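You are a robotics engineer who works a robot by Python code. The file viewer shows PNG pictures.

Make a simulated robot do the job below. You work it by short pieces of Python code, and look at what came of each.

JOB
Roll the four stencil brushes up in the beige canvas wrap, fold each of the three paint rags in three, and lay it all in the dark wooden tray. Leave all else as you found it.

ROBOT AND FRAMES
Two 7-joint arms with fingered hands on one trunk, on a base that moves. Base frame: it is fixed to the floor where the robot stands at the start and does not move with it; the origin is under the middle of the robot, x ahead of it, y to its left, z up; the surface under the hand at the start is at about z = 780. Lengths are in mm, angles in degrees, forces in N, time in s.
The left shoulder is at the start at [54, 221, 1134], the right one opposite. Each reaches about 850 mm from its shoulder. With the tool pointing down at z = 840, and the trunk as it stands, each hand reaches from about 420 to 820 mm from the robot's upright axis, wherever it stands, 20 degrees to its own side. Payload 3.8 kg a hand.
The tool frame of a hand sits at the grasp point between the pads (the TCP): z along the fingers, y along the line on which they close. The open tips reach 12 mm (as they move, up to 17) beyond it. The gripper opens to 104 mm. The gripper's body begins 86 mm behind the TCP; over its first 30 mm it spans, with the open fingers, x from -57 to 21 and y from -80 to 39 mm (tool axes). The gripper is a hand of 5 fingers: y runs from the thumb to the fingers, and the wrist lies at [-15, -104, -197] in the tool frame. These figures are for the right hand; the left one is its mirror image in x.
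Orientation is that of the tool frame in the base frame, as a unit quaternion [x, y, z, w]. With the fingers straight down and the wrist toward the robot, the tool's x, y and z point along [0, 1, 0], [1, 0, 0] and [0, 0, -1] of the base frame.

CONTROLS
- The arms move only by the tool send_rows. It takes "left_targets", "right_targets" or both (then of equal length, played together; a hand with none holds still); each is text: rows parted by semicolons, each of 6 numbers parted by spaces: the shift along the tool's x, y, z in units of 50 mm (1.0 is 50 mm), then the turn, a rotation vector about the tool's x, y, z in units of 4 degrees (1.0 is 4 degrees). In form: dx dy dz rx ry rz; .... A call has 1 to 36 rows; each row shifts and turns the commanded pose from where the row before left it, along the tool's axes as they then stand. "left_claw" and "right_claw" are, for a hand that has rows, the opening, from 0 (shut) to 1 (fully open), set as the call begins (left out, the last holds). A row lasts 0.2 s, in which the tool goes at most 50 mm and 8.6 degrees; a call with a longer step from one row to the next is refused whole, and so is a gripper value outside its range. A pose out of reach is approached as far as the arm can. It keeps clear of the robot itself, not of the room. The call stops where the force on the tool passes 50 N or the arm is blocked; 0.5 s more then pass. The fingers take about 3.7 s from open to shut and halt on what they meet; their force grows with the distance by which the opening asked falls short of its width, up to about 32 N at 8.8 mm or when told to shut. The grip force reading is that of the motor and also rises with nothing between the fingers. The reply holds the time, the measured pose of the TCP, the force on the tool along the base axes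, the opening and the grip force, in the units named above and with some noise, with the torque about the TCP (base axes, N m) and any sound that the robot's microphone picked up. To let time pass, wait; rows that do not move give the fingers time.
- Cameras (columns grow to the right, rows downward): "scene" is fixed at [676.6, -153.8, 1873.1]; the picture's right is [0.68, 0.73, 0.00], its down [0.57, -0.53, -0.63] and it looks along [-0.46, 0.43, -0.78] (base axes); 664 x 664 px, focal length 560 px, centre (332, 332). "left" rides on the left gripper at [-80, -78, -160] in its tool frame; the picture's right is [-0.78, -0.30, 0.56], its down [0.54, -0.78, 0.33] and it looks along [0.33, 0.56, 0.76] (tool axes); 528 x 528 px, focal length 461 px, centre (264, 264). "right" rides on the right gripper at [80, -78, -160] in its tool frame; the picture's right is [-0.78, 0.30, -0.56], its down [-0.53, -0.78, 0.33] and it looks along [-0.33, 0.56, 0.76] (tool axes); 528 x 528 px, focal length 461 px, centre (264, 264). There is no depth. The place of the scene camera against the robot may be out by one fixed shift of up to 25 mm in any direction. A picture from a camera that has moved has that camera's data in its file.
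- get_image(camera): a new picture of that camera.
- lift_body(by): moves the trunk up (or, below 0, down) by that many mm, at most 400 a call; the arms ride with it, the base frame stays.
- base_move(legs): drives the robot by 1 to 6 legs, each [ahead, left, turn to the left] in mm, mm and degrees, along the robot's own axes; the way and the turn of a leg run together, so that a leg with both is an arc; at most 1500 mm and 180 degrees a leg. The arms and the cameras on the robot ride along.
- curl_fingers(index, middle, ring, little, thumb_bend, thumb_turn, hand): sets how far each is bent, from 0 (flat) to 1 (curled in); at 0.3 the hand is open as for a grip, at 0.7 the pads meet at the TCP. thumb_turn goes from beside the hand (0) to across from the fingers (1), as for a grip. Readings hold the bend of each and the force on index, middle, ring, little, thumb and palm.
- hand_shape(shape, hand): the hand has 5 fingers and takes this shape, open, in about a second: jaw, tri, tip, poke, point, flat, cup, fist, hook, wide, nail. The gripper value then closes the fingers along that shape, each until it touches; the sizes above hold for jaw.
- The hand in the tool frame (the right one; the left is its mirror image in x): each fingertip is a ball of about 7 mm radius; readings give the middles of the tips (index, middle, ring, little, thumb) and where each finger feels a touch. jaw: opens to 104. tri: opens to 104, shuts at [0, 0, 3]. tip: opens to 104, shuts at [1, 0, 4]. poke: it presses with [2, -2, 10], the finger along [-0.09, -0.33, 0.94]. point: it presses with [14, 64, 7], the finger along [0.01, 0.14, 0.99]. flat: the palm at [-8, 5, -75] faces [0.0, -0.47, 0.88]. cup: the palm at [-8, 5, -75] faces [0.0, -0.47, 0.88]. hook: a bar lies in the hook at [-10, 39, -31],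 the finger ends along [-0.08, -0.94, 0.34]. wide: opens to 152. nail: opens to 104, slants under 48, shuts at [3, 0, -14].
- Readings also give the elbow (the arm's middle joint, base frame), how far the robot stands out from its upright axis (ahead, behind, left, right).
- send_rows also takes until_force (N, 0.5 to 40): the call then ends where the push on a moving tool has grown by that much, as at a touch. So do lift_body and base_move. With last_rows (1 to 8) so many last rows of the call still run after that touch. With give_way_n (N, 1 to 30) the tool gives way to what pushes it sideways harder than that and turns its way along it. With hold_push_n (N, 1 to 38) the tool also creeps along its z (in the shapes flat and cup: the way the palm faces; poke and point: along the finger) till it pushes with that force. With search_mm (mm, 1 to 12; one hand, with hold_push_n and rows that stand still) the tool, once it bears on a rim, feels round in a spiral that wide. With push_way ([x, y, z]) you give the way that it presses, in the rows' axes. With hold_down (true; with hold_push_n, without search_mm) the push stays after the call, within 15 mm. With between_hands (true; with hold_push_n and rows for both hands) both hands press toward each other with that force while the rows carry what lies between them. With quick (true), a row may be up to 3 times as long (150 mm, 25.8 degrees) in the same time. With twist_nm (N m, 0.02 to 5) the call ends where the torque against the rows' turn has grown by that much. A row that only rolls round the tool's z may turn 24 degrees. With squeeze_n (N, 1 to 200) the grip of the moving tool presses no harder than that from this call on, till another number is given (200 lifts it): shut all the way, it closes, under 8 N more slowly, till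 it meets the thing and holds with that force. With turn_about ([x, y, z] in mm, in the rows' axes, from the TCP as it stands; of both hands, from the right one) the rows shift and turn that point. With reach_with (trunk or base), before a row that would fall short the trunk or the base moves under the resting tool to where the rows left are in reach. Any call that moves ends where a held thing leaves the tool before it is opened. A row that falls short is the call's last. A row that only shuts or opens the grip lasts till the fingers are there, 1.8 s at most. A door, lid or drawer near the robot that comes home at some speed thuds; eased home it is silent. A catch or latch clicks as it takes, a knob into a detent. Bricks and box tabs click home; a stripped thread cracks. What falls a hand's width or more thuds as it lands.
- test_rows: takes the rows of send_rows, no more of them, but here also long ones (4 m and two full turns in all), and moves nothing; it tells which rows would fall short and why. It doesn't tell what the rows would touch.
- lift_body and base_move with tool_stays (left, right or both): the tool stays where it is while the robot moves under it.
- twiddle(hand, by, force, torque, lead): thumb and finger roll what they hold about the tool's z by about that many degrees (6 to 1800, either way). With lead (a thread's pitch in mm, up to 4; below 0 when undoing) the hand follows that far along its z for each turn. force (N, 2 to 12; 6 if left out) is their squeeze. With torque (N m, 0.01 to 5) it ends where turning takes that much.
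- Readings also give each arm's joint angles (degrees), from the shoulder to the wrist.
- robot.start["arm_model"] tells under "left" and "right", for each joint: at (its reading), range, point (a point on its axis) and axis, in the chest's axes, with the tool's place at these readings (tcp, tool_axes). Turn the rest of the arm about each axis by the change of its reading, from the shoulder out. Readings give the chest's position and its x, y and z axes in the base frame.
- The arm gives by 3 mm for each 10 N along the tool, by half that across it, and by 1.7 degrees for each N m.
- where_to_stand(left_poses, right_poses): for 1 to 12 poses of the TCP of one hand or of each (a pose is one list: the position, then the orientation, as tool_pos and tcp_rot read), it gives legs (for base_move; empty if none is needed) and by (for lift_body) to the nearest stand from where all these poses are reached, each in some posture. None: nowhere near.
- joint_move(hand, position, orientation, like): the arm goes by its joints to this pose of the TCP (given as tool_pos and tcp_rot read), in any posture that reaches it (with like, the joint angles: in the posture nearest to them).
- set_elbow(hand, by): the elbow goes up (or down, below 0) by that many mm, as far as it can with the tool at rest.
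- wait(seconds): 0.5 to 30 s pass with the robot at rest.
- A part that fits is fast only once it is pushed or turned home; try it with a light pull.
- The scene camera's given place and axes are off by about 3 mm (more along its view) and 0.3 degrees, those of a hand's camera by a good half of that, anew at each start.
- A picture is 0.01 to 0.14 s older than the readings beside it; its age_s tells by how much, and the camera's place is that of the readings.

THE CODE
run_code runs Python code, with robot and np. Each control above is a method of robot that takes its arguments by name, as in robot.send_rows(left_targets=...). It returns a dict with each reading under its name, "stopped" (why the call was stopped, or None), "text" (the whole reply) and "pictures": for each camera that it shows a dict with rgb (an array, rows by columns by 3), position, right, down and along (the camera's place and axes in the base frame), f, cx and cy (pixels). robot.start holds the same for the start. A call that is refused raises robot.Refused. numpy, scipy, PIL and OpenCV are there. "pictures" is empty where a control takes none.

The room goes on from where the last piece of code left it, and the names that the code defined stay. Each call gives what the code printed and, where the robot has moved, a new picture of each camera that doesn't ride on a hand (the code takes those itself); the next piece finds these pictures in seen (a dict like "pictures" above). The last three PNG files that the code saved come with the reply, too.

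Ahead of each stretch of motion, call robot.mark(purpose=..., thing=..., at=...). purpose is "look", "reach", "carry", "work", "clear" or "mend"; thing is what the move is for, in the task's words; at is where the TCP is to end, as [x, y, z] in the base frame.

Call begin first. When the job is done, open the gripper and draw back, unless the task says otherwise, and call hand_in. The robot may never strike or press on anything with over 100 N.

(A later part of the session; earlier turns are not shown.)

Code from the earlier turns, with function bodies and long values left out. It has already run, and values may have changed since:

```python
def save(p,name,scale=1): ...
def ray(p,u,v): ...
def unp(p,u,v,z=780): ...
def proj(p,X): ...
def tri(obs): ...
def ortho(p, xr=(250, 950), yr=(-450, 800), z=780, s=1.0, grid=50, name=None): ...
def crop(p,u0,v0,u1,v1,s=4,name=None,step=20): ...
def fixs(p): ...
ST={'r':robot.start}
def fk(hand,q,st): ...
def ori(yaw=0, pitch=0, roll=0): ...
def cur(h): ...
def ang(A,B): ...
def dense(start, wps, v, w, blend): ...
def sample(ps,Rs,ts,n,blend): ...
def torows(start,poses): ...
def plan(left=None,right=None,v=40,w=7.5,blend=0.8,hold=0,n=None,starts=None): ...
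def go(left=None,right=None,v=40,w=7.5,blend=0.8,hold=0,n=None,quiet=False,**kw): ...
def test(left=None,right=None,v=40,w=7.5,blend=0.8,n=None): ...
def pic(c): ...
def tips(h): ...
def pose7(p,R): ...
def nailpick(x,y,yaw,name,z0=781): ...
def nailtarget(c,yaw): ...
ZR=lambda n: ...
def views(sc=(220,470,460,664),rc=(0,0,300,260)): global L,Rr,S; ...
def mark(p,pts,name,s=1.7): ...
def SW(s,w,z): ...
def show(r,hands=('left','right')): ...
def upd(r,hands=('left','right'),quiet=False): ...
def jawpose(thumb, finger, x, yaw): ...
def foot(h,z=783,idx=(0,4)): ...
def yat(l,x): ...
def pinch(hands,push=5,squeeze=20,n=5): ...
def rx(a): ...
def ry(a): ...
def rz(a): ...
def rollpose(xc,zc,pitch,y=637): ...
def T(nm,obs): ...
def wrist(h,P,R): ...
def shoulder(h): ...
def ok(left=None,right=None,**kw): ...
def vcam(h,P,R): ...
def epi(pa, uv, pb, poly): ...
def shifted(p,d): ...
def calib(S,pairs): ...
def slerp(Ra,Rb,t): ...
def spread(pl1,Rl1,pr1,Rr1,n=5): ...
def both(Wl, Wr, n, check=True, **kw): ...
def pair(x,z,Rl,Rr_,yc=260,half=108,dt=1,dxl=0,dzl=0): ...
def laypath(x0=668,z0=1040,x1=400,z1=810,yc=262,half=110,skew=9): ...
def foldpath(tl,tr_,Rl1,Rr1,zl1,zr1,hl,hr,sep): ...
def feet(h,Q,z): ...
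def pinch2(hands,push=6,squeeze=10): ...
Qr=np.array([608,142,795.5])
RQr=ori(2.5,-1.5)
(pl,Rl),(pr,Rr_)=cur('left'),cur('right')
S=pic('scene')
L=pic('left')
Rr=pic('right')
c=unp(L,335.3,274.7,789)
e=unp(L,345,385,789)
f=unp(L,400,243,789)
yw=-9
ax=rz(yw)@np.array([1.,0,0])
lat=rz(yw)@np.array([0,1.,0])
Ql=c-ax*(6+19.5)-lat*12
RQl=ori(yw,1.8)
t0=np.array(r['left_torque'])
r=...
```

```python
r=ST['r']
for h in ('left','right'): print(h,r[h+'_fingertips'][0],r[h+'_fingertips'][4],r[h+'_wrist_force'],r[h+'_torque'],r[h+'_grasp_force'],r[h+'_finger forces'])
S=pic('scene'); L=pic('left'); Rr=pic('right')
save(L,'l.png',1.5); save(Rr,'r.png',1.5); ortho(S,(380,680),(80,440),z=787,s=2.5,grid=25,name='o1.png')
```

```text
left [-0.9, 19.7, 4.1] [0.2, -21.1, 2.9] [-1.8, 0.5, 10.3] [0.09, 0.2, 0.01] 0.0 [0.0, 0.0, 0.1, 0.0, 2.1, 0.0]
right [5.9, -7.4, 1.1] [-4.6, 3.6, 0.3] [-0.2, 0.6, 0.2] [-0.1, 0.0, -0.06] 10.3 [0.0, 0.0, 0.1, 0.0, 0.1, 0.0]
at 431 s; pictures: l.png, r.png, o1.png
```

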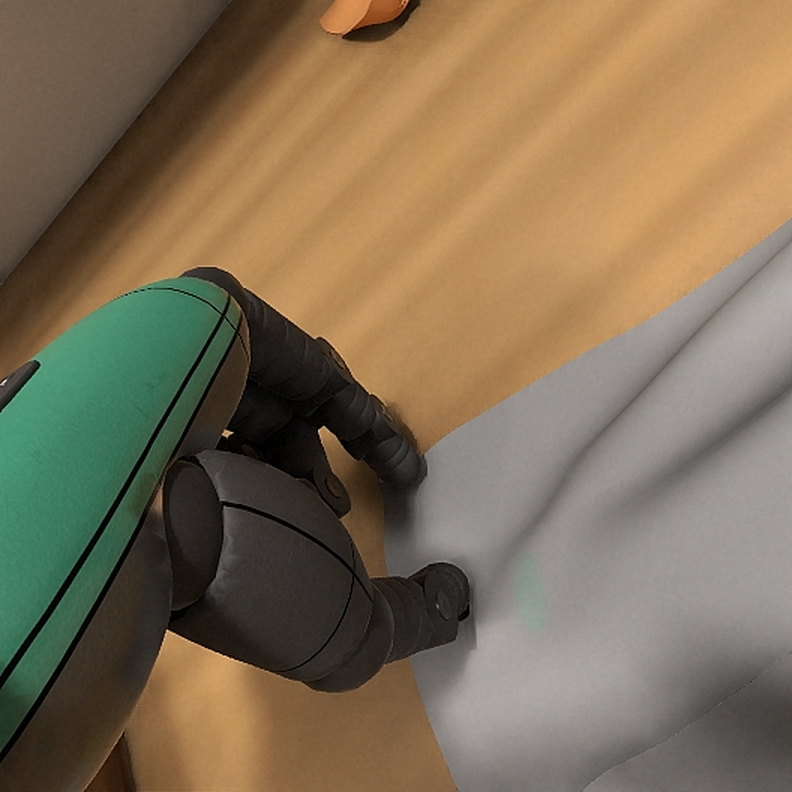

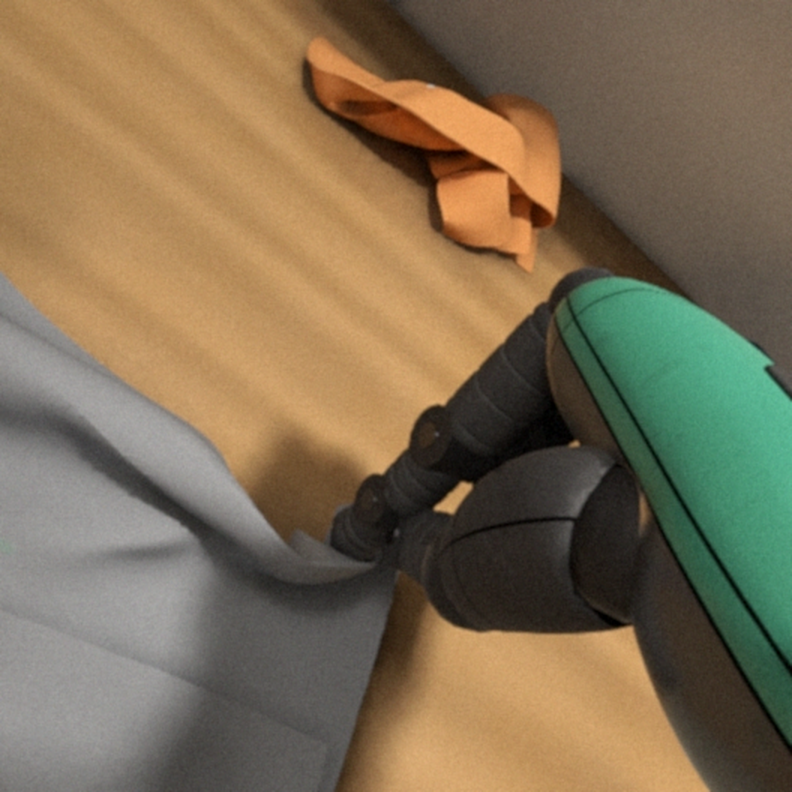

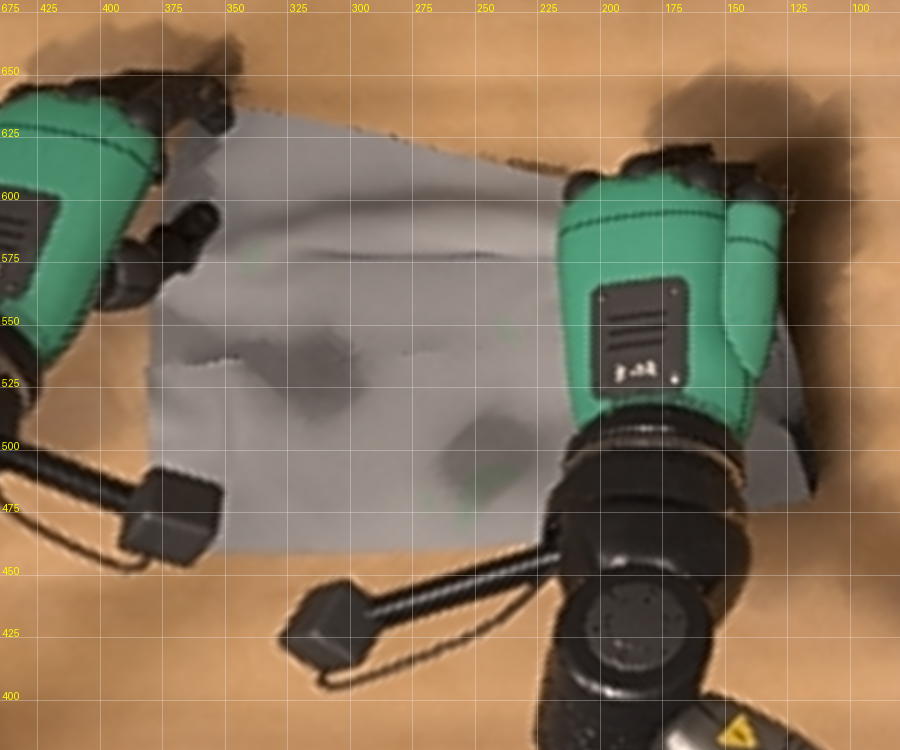

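```python
(pl,Rl),(pr,Rr_)=cur('left'),cur('right')
robot.mark(purpose='mend',thing='grey paint rag',at=[628,132,806])
Wl=[(pl+[0,3,1],Rl,1),(pl+[0,22,1],Rl,4)]
Wr=[(pr+[8,-2,-2],Rr_,1),(np.array([626,134,810.]),ori(4,0),4)]
r=both(Wl,Wr,6,check=False)
r=upd(robot.send_rows(right_targets=ZR(1),right_claw=0.3),['right'])
(pl,Rl),(pr,Rr_)=cur('left'),cur('right')
r=both([(pl+[0,2,35],ori(0,2))],[(pr+[4,0,28],ori(3,2))],3,check=False)
for h in ('left','right'): r=upd(robot.hand_shape(shape='tri',hand=h),quiet=True); print(r[h+'_fingertips'])
S=pic('scene'); L=pic('left'); Rr=pic('right')
save(L,'l.png',1.5); save(Rr,'r.png',1.5); ortho(S,(380,700),(80,440),z=787,s=2.5,grid=25,name='o1.png')
```

```text
t 432.2 stopped: None
  left [608.2, 371.9, 796.8] y [ 0.99 -0.16  0.03] z [ 0.03 -0.   -1.  ] F [0.4, -2.7, 5.1] open 16.1 grip 1.5
  right [626.8, 135.4, 809.3] y [1.   0.07 0.  ] z [ 0.  0. -1.] F [-0.4, 3.0, 0.0] open 0.0 grip 10.3
t 433.7 stopped: None
  right [626.4, 134.4, 809.0] y [1.   0.07 0.  ] z [ 0.  0. -1.] F [-0.38, 1.54, 0.21] open 33.1 grip 0.1
t 434.8 stopped: None
  left [608.3, 376.2, 828.8] y [1.   0.   0.03] z [ 0.03 -0.   -1.  ] F [-0.1, 0.0, 0.3] open 25.9 grip 0.0
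  right [631.4, 134.3, 837.7] y [1.   0.05 0.03] z [ 0.03  0.   -1.  ] F [-0.2, 0.5, 0.1] open 32.5 grip 0.0
[[-8.1, 55.2, 4.5], [10.2, 51.1, 4.3], [24.3, -7.2, -55.0], [36.0, -8.3, -61.6], [-0.1, -58.3, 1.9]]
[[8.1, 57.5, 3.2], [-9.3, 54.3, 4.8], [-25.4, -6.8, -55.3], [-36.5, -7.9, -61.9], [-0.4, -57.4, 1.3]]
at 438 s; pictures: scene, l.png, r.png, o1.png
```

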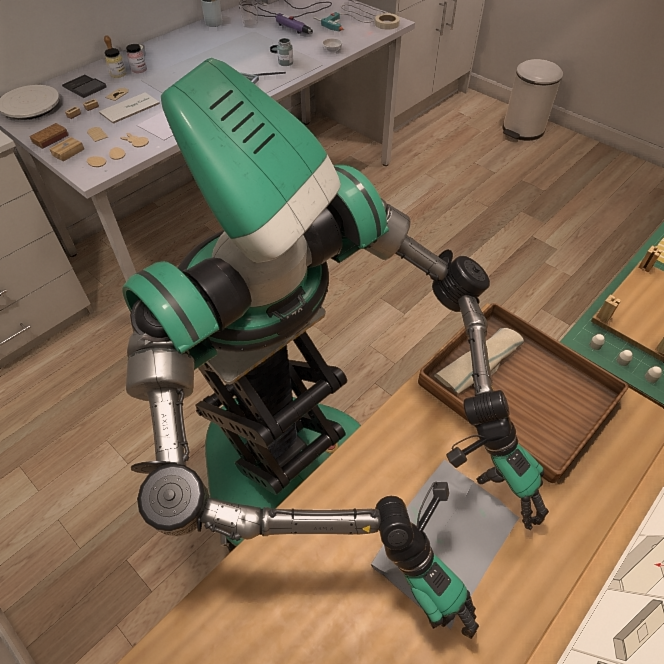

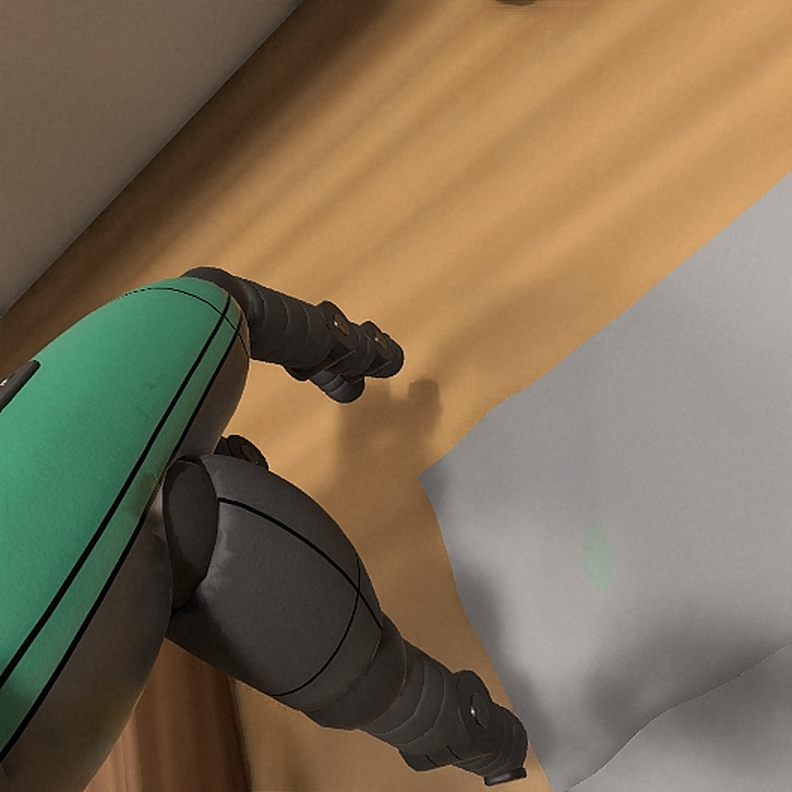

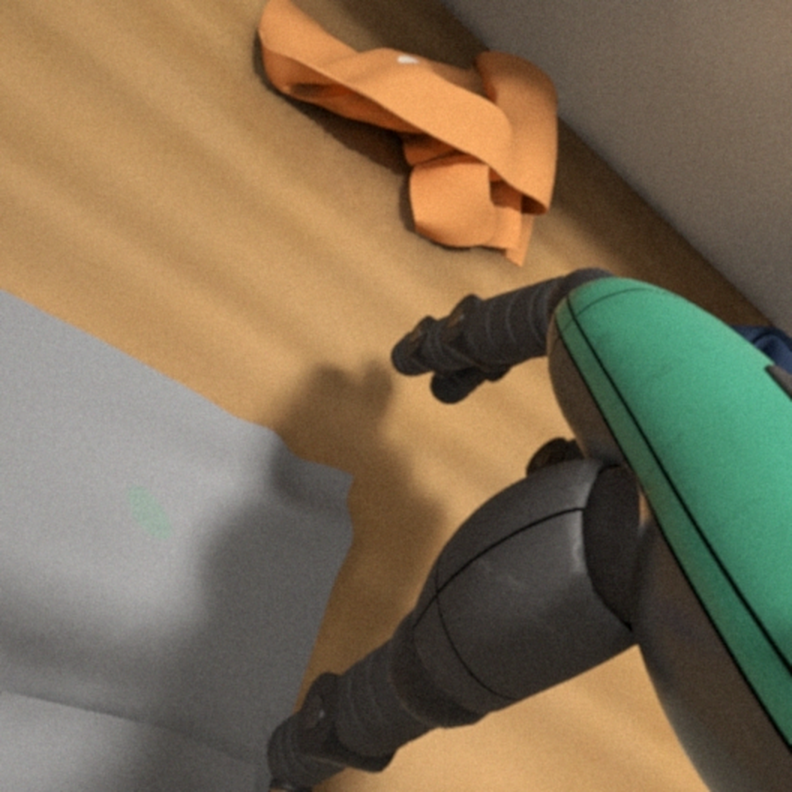

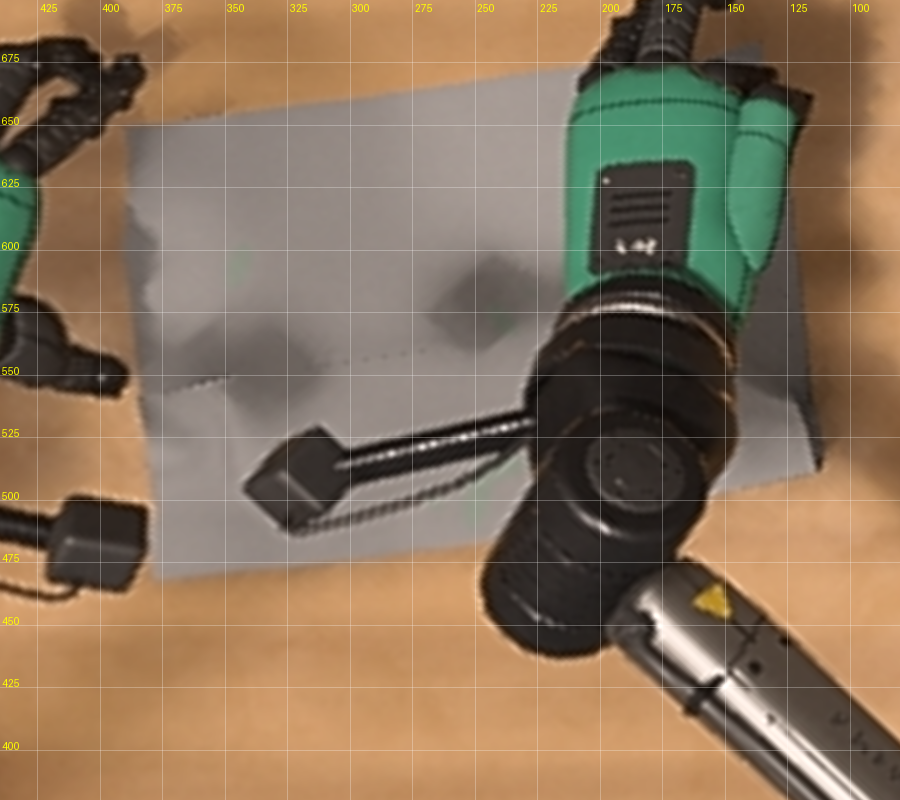

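```python
cl=unp(L,418/1.5,473/1.5,789); cr=unp(Rr,354/1.5,478/1.5,785); print(cl.round(1),cr.round(1))
print(unp(L,790/1.5,178/1.5,789).round(),unp(L,550/1.5,788/1.5,789).round(),unp(Rr,2/1.5,290/1.5,785).round(),unp(Rr,310/1.5,680/1.5,785).round())
yw=7; ax=rz(yw)@np.array([1.,0,0]); lat=rz(yw)@np.array([0,1.,0])
Ql=cl-ax*(7+20)-lat*18; Ql[2]=799; Qr=cr-ax*(7+20)+lat*17; Qr[2]=795
RQl=ori(yw,2); RQr=ori(yw,2)
robot.mark(purpose='reach',thing='grey paint rag',at=Ql.round().tolist())
r=both([(Ql+[0,0,12],RQl)],[(Qr+[0,0,12],RQr)],13,left_claw=0.25,right_claw=0.25)
for h in ('left','right'): print(h,r[h+'_fingertips'],r[h+'_torque'])
```

```text
[644.8 386.7 789. ] [669.3 127.2 785. ]
[663. 239. 789.] [541. 381. 789.] [653. 255. 785.] [600. 113. 785.]
t 442.0 stopped: None
  left [620.1, 365.4, 811.1] y [0.99 0.12 0.03] z [ 0.03  0.01 -1.  ] F [0.0, 0.3, 0.0] open 27.1 grip 0.0
  right [640.7, 140.8, 806.1] y [0.99 0.12 0.04] z [ 0.04 -0.   -1.  ] F [-0.2, 0.4, 0.1] open 25.4 grip 0.1
left [[-8.3, 18.9, 3.0], [8.9, 19.2, 4.1], [24.7, -7.5, -54.7], [36.0, -9.3, -61.8], [0.1, -21.4, 3.3]] [-0.04, 0.0, -0.03]
right [[9.3, 20.2, 4.1], [-8.7, 19.0, 3.6], [-25.4, -6.8, -55.3], [-37.2, -8.0, -62.2], [-0.6, -21.7, 2.9]] [-0.1, -0.02, -0.03]
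at 442 s; pictures: scene
```

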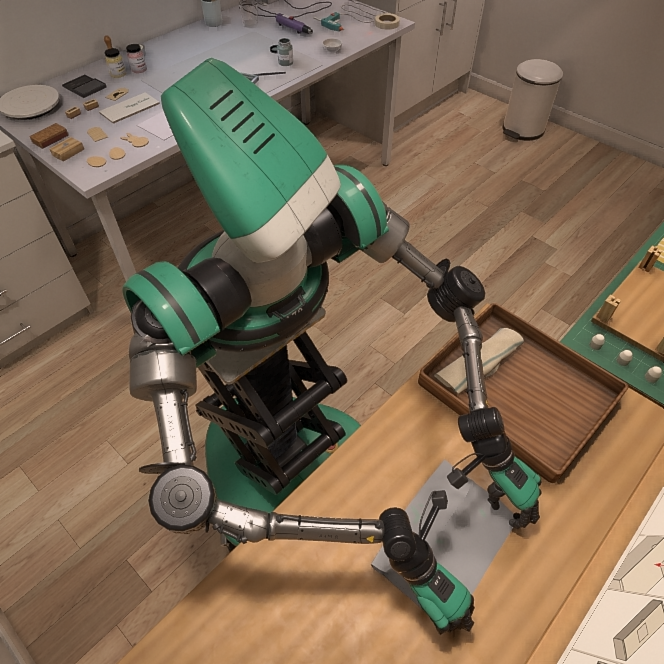

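```python
T0={h:np.array(ST['r'][h+'_torque']) for h in ('left','right')}; F0={h:np.array(ST['r'][h+'_wrist_force']) for h in ('left','right')}
def press(hands,push=9):
    for i in range(4):
        r=upd(robot.send_rows(**{h+'_targets':ZR(3) for h in hands},hold_push_n=push),hands,quiet=True)
        if all(r[h+'_wrist_force'][2]>push*0.75 for h in hands): break
    for h in hands:
        p,R=cur(h); f=np.array(r[h+'_wrist_force'])-F0[h]; t=np.array(r[h+'_torque'])-T0[h]
        ax_=R[:,1].copy(); ax_[2]=0; ax_/=np.linalg.norm(ax_); lt=np.cross([0,0,1],ax_)
        cop=(-(t@lt)*1000-11*(f@ax_))/f[2]
        print(h,p,'F',f.round(1),'T',t.round(2),'centre of pressure along y: %.1f mm'%cop,'tips z',tips(h)[[0,1,4],2])
    return r
RQl=ori(yw,0.3); RQr=ori(yw,0.3)
r=both([(Ql+[0,0,0.5],RQl)],[(Qr+[0,0,0.5],RQr)],3,check=False)
r=press(['left','right'])
```

```text
t 443.2 stopped: None
  left [620.5, 365.1, 799.0] y [0.99 0.13 0.01] z [ 0.01 -0.   -1.  ] F [0.0, -0.1, 0.4] open 27.1 grip 0.1
  right [640.8, 140.8, 795.7] y [0.99 0.12 0.01] z [ 0.01  0.01 -1.  ] F [-0.3, 0.5, 0.4] open 25.4 grip 0.0
left [619.9 365.  798.1] F [ 0.2 -0.1  9.6] T [0.05 0.15 0.03] centre of pressure along y: -15.1 mm tips z [795.4 794.2 794.7]
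right [640.  141.  794.8] F [-0.3 -0.7  9.1] T [-0.04  0.18  0.  ] centre of pressure along y: -19.7 mm tips z [791.  790.5 791.4]
at 444 s; pictures: scene
```

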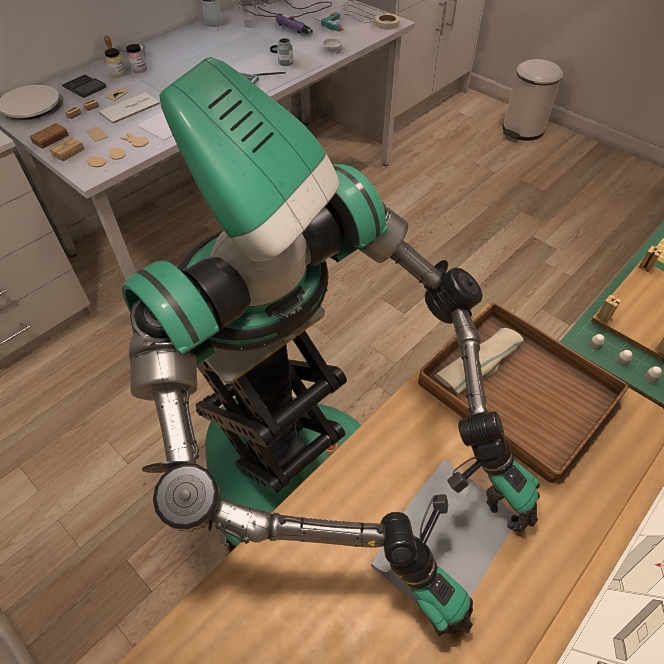

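```python
(pl,Rl),(pr,Rr_)=cur('left'),cur('right')
r=both([(pl,ori(yw,-1.7))],[(pr,ori(yw,-2.1))],2,check=False,hold_push_n=9)
r=press(['left','right'])
```

```text
t 445.1 stopped: None
  left [620.8, 364.8, 798.8] y [ 0.99  0.12 -0.02] z [-0.02 -0.   -1.  ] F [1.3, 0.3, 8.3] open 25.9 grip 0.1
  right [641.1, 141.7, 795.3] y [ 0.99  0.12 -0.03] z [-0.03 -0.   -1.  ] F [0.3, 0.3, 10.3] open 25.6 grip 0.0
left [620.5 365.  798.8] F [0.3 0.4 8.7] T [-0.02 -0.14  0.03] centre of pressure along y: 15.2 mm tips z [794.4 794.2 796.3]
right [640.6 141.3 795.4] F [-0.5 -0.3  8.4] T [ 0.03 -0.18 -0.02] centre of pressure along y: 22.4 mm tips z [790.7 789.8 792.7]
at 446 s; pictures: scene
```

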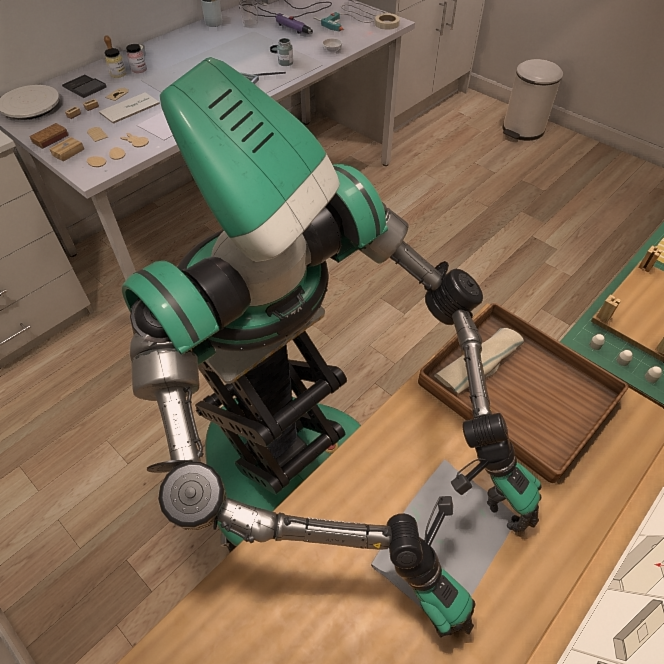

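```python
(pl,Rl),(pr,Rr_)=cur('left'),cur('right')
r=both([(pl,ori(yw,-0.7))],[(pr,ori(yw,-0.8))],2,check=False,hold_push_n=9)
r=press(['left','right'])
def shut(hands,push=9,squeeze=12):
    k={h+'_targets':ZR(3) for h in hands}; k.update({h+'_claw':0 for h in hands})
    r=upd(robot.send_rows(**k,squeeze_n=squeeze,hold_push_n=push),hands)
    for h in hands: print(h,[r[h+'_fingertips'][i] for i in (0,1,4)],r[h+'_finger forces'])
    return r
r=shut(['left','right'])
L=pic('left'); Rr=pic('right')
crop(L,180,230,430,480,3.6,'l.png',0); crop(Rr,100,230,350,480,3.6,'r.png',0)
```

```text
t 447.2 stopped: None
  left [620.0, 364.7, 798.7] y [ 0.99  0.12 -0.02] z [-0.02  0.   -1.  ] F [0.5, 0.6, 9.5] open 26.6 grip 0.1
  right [640.4, 141.2, 795.4] y [ 0.99  0.12 -0.02] z [-0.02 -0.01 -1.  ] F [-1.1, 0.0, 8.5] open 25.9 grip 0.1
left [621.  364.8 798.9] F [0.6 0.8 9.6] T [ 0.04 -0.19  0.05] centre of pressure along y: 19.4 mm tips z [794.9 795.2 796.1]
right [640.5 141.4 795.4] F [-1.2 -0.3  9.5] T [ 0.07 -0.19  0.01] centre of pressure along y: 22.2 mm tips z [791.1 790.5 792.2]
t 450.9 stopped: None
  left [619.7, 363.3, 797.7] y [ 0.99  0.12 -0.02] z [-0.02  0.   -1.  ] F [-0.11, -1.54, 8.15] open 0.0 grip 11.9
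  right [640.4, 142.0, 795.7] y [ 0.99  0.12 -0.02] z [-0.02 -0.   -1.  ] F [-0.13, 1.35, 9.04] open 0.0 grip 11.8
left [[-9.0, -0.9, 2.6], [8.1, 2.4, 2.8], [1.7, -3.4, 1.7]] [0.0, 0.0, 0.0, 0.0, 0.0, 0.0]
right [[9.7, 3.4, 3.6], [-8.6, 3.7, 5.2], [0.7, -9.9, 4.4]] [0.0, 0.1, 0.0, 0.0, 0.1, 0.1]
at 451 s; pictures: scene, l.png, r.png
```

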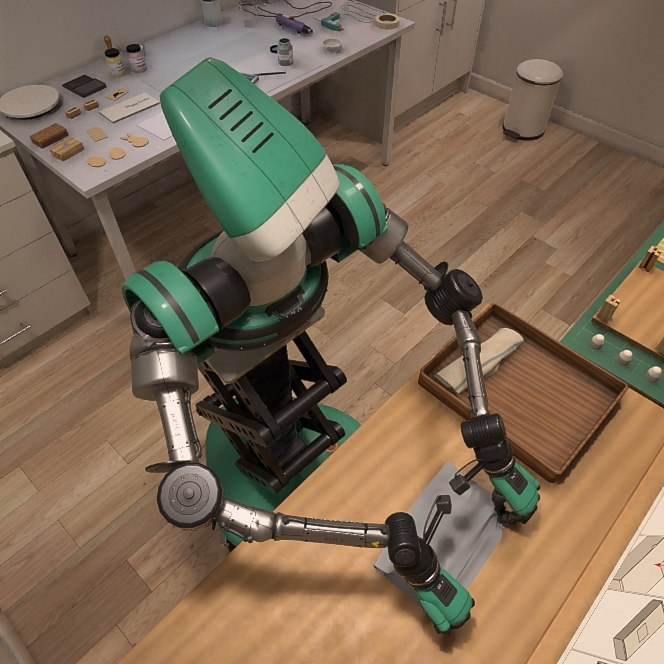

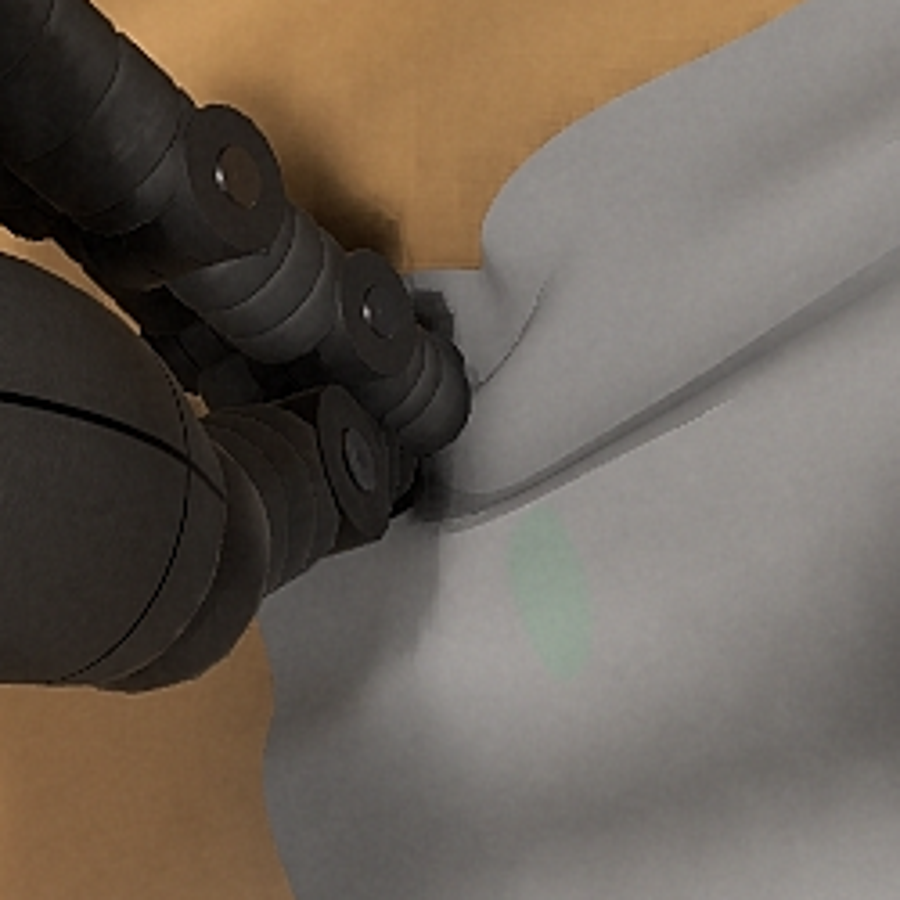

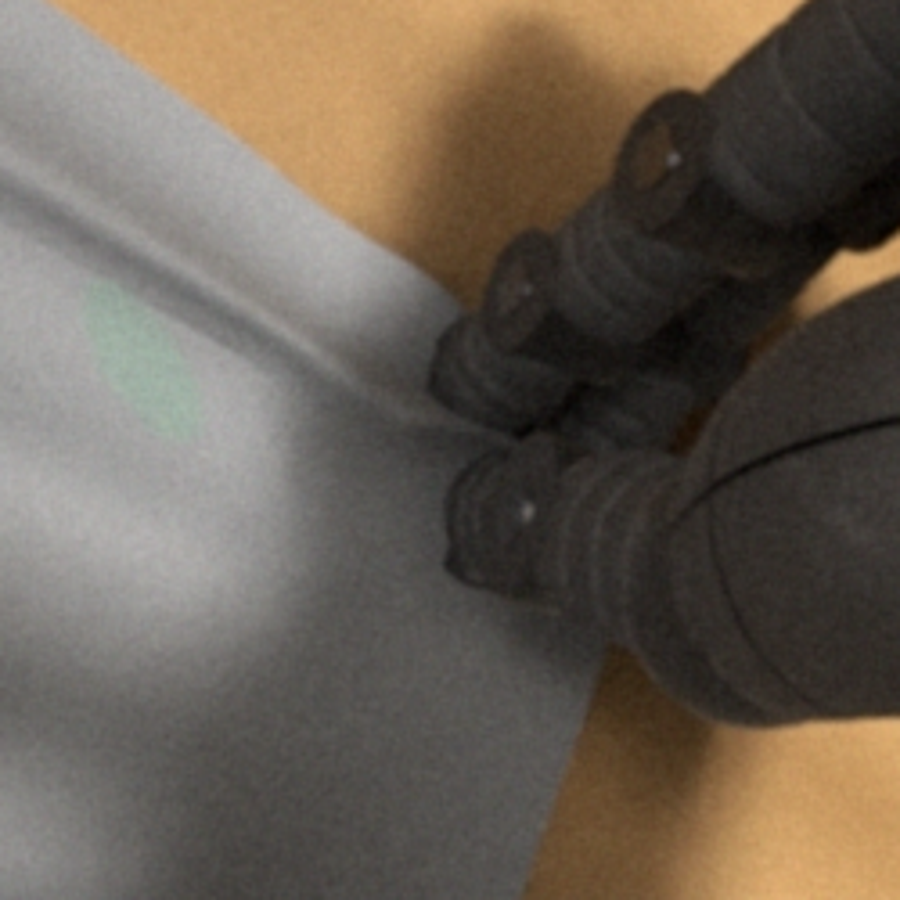

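```python
(pl,Rl),(pr,Rr_)=cur('left'),cur('right')
robot.mark(purpose='work',thing='grey paint rag',at=[490,355,808])
r=both([(pl+[-3,-1,14],ori(yw,2)),(pl+[-14,-3,32],ori(yw,8))],[(pr+[-3,1,14],ori(yw,2)),(pr+[-14,0,32],ori(yw,8))],4,check=False)
for h in ('left','right'): print(h,[r[h+'_fingertips'][i] for i in (0,1,4)])
S=pic('scene'); L=pic('left'); Rr=pic('right')
save(L,'l.png',1.5); save(Rr,'r.png',1.5); ortho(S,(400,700),(80,440),z=787,s=2.5,grid=25,name='o1.png')
```

```text
t 452.2 stopped: None
  left [606.5, 362.3, 823.4] y [0.98 0.12 0.13] z [ 0.13  0.01 -0.99] F [0.0, 0.3, -0.3] open 0.0 grip 3.6
  right [626.7, 140.9, 821.5] y [0.98 0.12 0.13] z [ 0.13  0.01 -0.99] F [-0.5, 0.4, 0.0] open 0.0 grip 12.4
left [[-7.7, 1.1, 3.5], [9.6, 3.2, 4.2], [1.1, -4.1, 2.1]]
right [[9.7, 3.4, 3.6], [-8.6, 3.7, 5.2], [0.7, -9.9, 4.4]]
at 453 s; pictures: scene, l.png, r.png, o1.png
```

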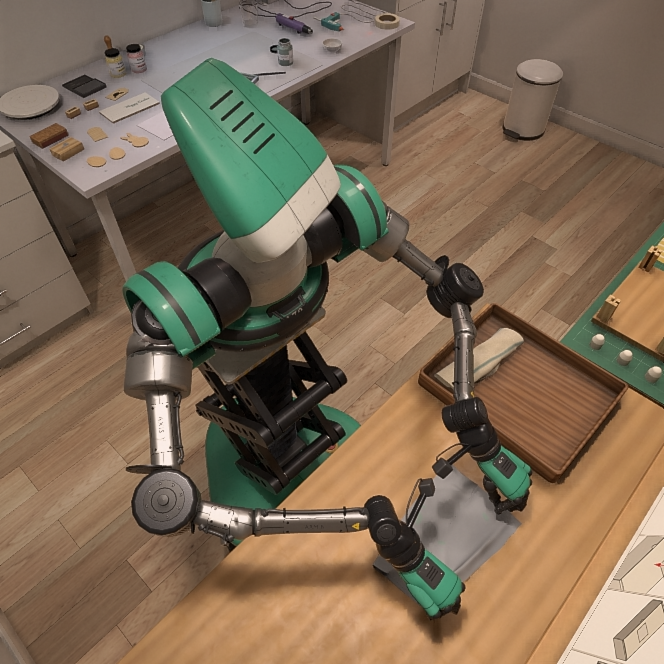

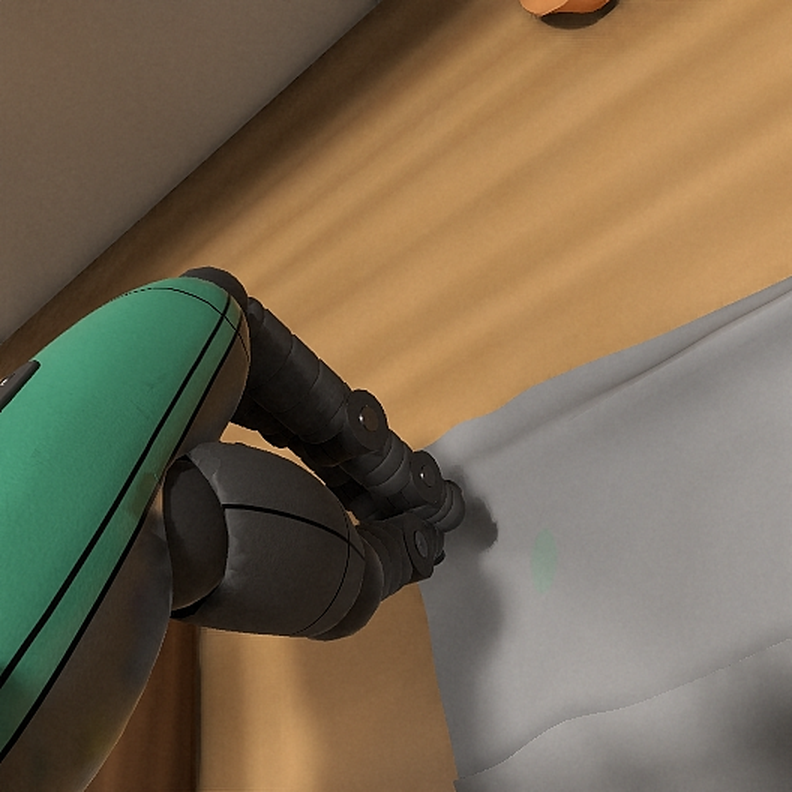

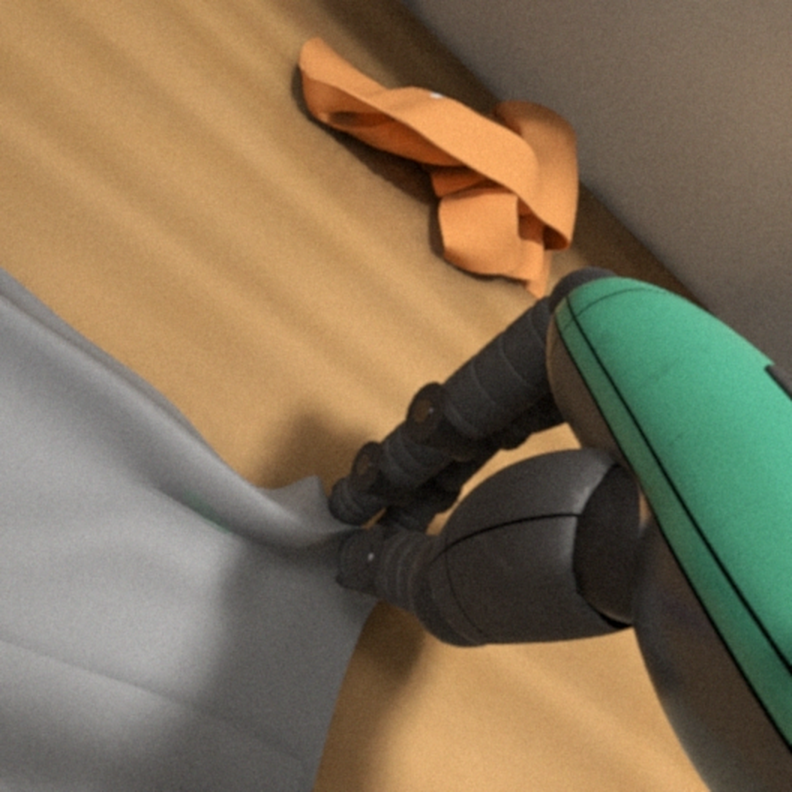

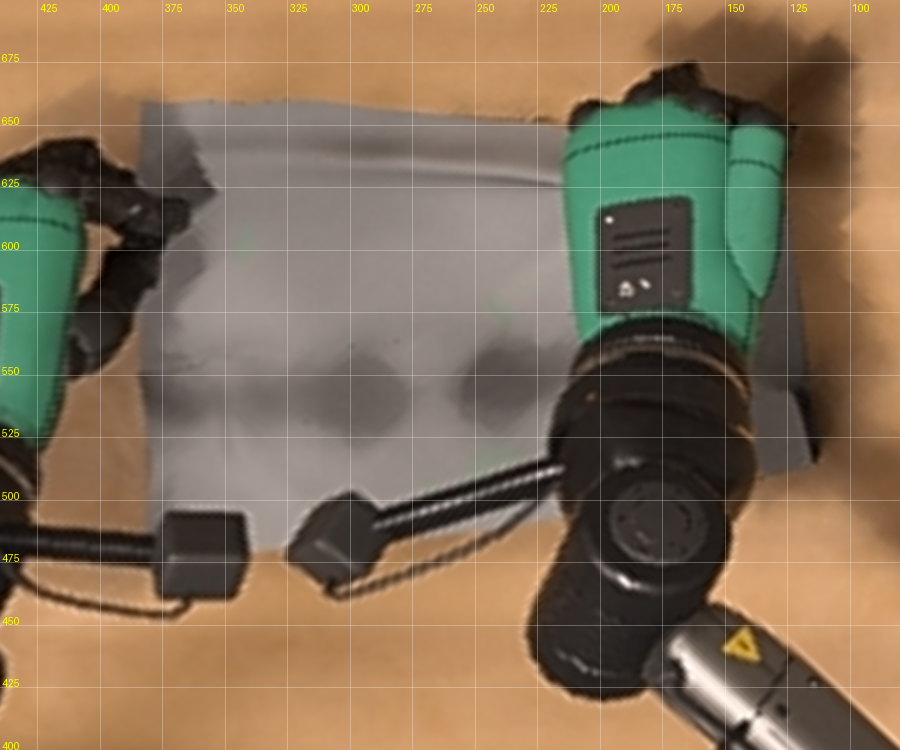

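```python
Ql=np.array([617,363,800.]); RQl=ori(3,-2)
robot.mark(purpose='mend',thing='grey paint rag',at=Ql.tolist())
r=go(left=[(Ql+[0,0,14],RQl)],n=9,left_claw=0.5); T0['left']=np.array(r['left_torque']); F0['left']=np.array(r['left_wrist_force'])
L=pic('left'); t=tips('left')[[0,1,4]]; t[:,2]=789; mark(L,t,'l0.png',1.4)
r=go(left=[(Ql,RQl)],v=7)
r=press(['left'],7)
r=shut(['left'],7)
L=pic('left'); crop(L,180,230,430,480,3.6,'l.png',0)
```

```text
t 455.0 stopped: None
  left [616.5, 362.7, 813.6] y [ 1.    0.05 -0.03] z [-0.03 -0.   -1.  ] F [0.1, -0.1, 0.1] open 52.4 grip 0.1
t 455.8 stopped: None
  left [617.3, 363.3, 800.5] y [ 1.    0.05 -0.04] z [-0.04  0.   -1.  ] F [0.3, 0.1, 0.4] open 52.4 grip 0.0
left [617.7 363.5 799.2] F [0.3 0.7 7.2] T [ 0.01 -0.21  0.  ] centre of pressure along y: 28.7 mm tips z [793.6 794.2 797.2]
t 460.3 stopped: None
  left [617.8, 362.7, 799.0] y [ 1.    0.05 -0.03] z [-0.03 -0.   -1.  ] F [1.41, -0.62, 6.54] open 0.0 grip 12.7
left [[-8.4, 4.8, 3.6], [9.7, 2.0, 4.0], [-0.3, -8.5, 3.6]] [0.1, 0.0, 0.1, 0.0, 0.0, 0.0]
at 460 s; pictures: scene, l0.png, l.png
```

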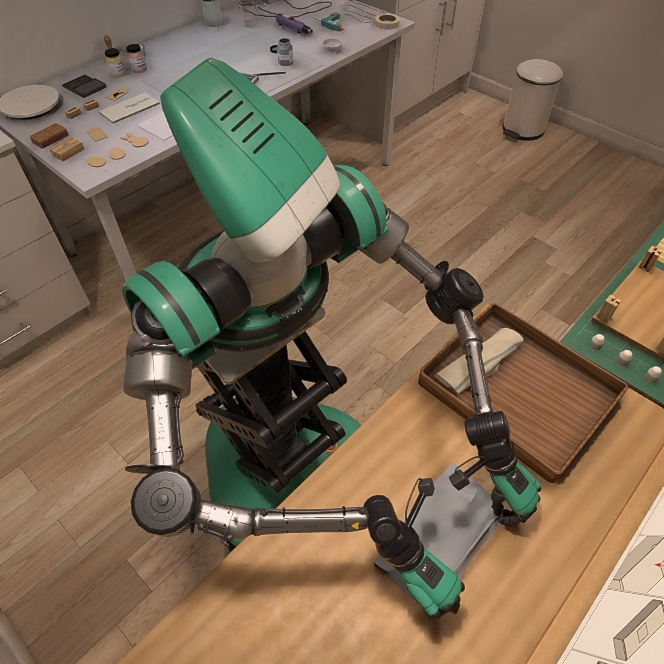

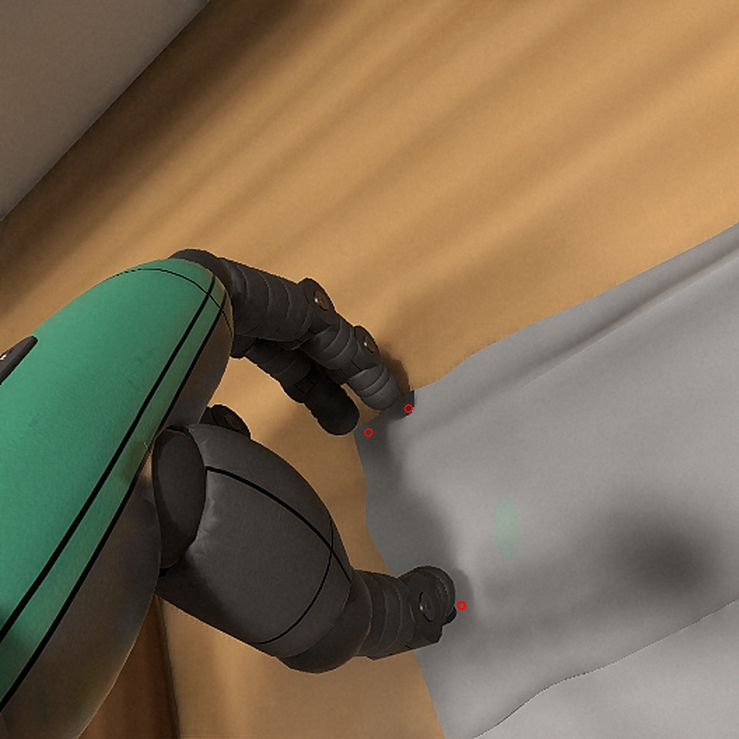

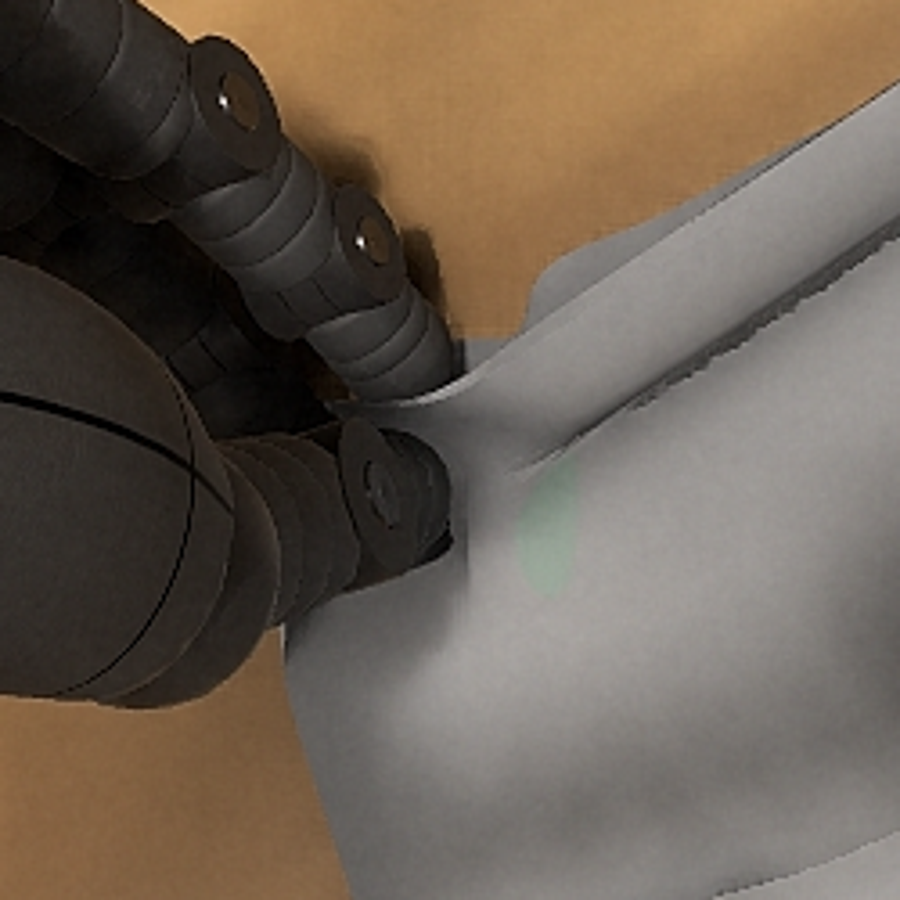

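```python
S=pic('scene'); ortho(S,(400,700),(80,440),z=787,s=2.5,grid=25,name='o0.png')
(pl,Rl),(pr,Rr_)=cur('left'),cur('right')
Wl=[(np.array([608,362,818.]),ori(5,3)),(np.array([585,361,835.]),ori(6,10)),(np.array([555,360,834.]),ori(7,17)),(np.array([530,359,818.]),ori(8,22)),(np.array([520,359,806.]),ori(8,25))]
Wr=[(np.array([622,140,826.]),ori(7,9)),(np.array([605,138,833.]),ori(7,13)),(np.array([577,137,831.]),ori(8,18)),(np.array([552,136,815.]),ori(8,22)),(np.array([542,135,802.]),ori(8,25))]
robot.mark(purpose='work',thing='grey paint rag',at=[520,359,806])
r=both(Wl,Wr,11)
for h in ('left','right'): print(h,[r[h+'_fingertips'][i] for i in (0,1,4)])
S=pic('scene'); L=pic('left'); Rr=pic('right')
save(L,'l.png',1.5); save(Rr,'r.png',1.5); ortho(S,(400,700),(80,440),z=787,s=2.5,grid=25,name='o1.png')
```

```text
t 463.6 stopped: None
  left [518.6, 359.4, 802.2] y [0.9  0.12 0.42] z [ 0.42  0.06 -0.91] F [0.3, -1.3, 1.0] open 0.0 grip 12.0
  right [542.8, 134.9, 801.5] y [0.9  0.13 0.42] z [ 0.42  0.06 -0.91] F [-0.5, 1.7, 0.6] open 0.0 grip 12.4
left [[-8.4, 4.8, 3.6], [9.2, 1.8, 4.5], [-0.3, -8.5, 3.6]]
right [[9.7, 3.4, 3.6], [-8.6, 3.7, 5.2], [0.7, -9.9, 4.4]]
at 464 s; pictures: scene, l.png, r.png, o1.png
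```

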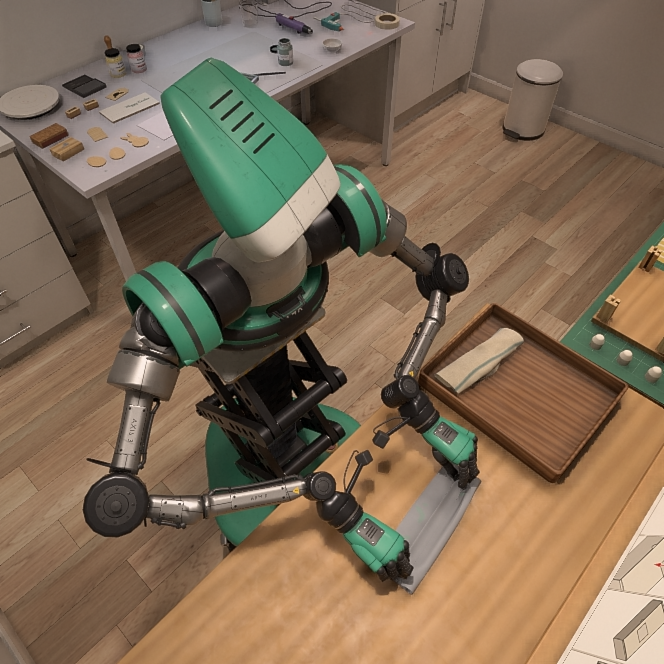

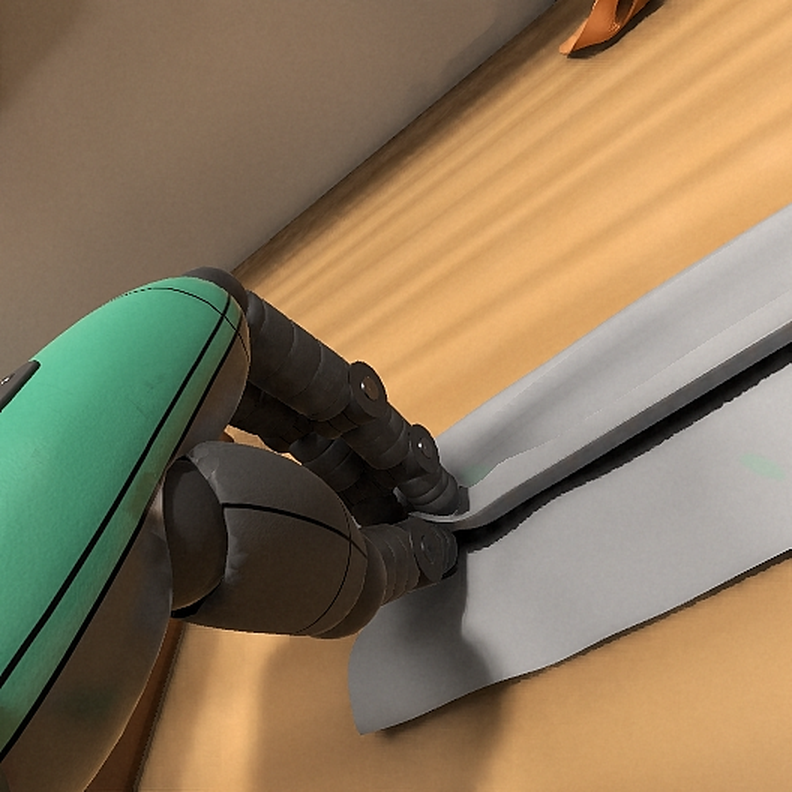

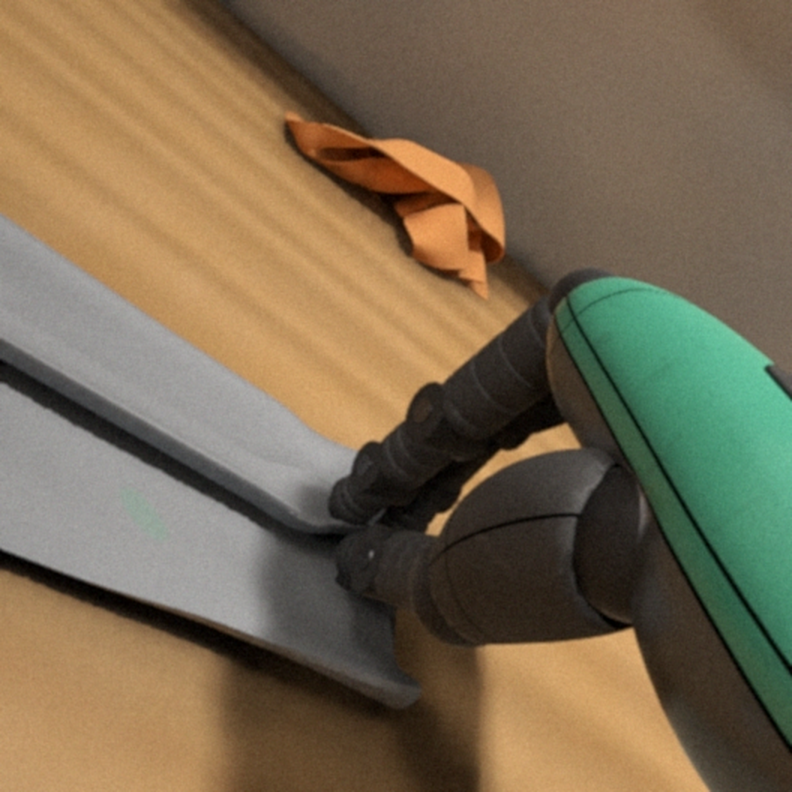

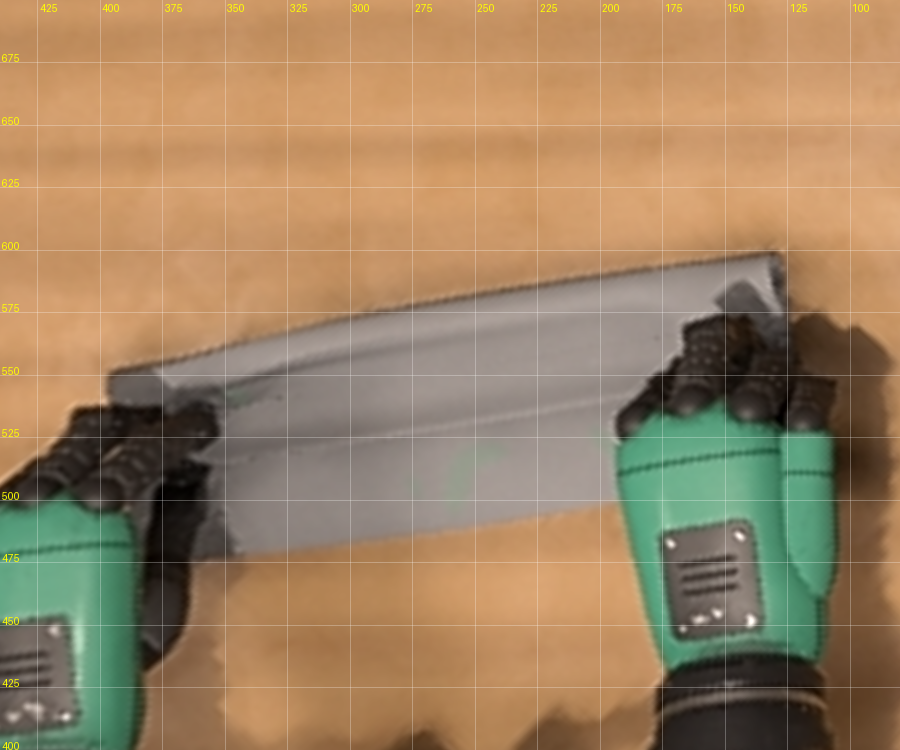

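```python
(pl,Rl),(pr,Rr_)=cur('left'),cur('right')
robot.mark(purpose='clear',thing='grey paint rag',at=(pl+[0,0,30]).round().tolist())
r=both([(pl+Rl[:,1]*14+[0,0,2],Rl,3),(pl+[6,1,32],ori(8,15),2)],[(pr+Rr_[:,1]*14+[0,0,2],Rr_),(pr+[6,1,32],ori(8,15))],9,check=False,left_claw=0.42,right_claw=0.42)
S=pic('scene'); L=pic('left'); Rr=pic('right')
save(L,'l.png',1.5); save(Rr,'r.png',1.5); ortho(S,(400,700),(80,440),z=790,s=2.5,grid=25,name='o1.png')
```

```text
t 465.9 stopped: None
  left [525.9, 360.8, 833.3] y [0.96 0.13 0.26] z [ 0.26  0.04 -0.96] F [0.0, -0.2, 0.1] open 44.9 grip 0.0
  right [549.3, 135.6, 833.3] y [0.96 0.14 0.26] z [ 0.26  0.04 -0.97] F [-0.4, 0.6, 0.3] open 44.5 grip 0.0
at 466 s; pictures: scene, l.png, r.png, o1.png
```

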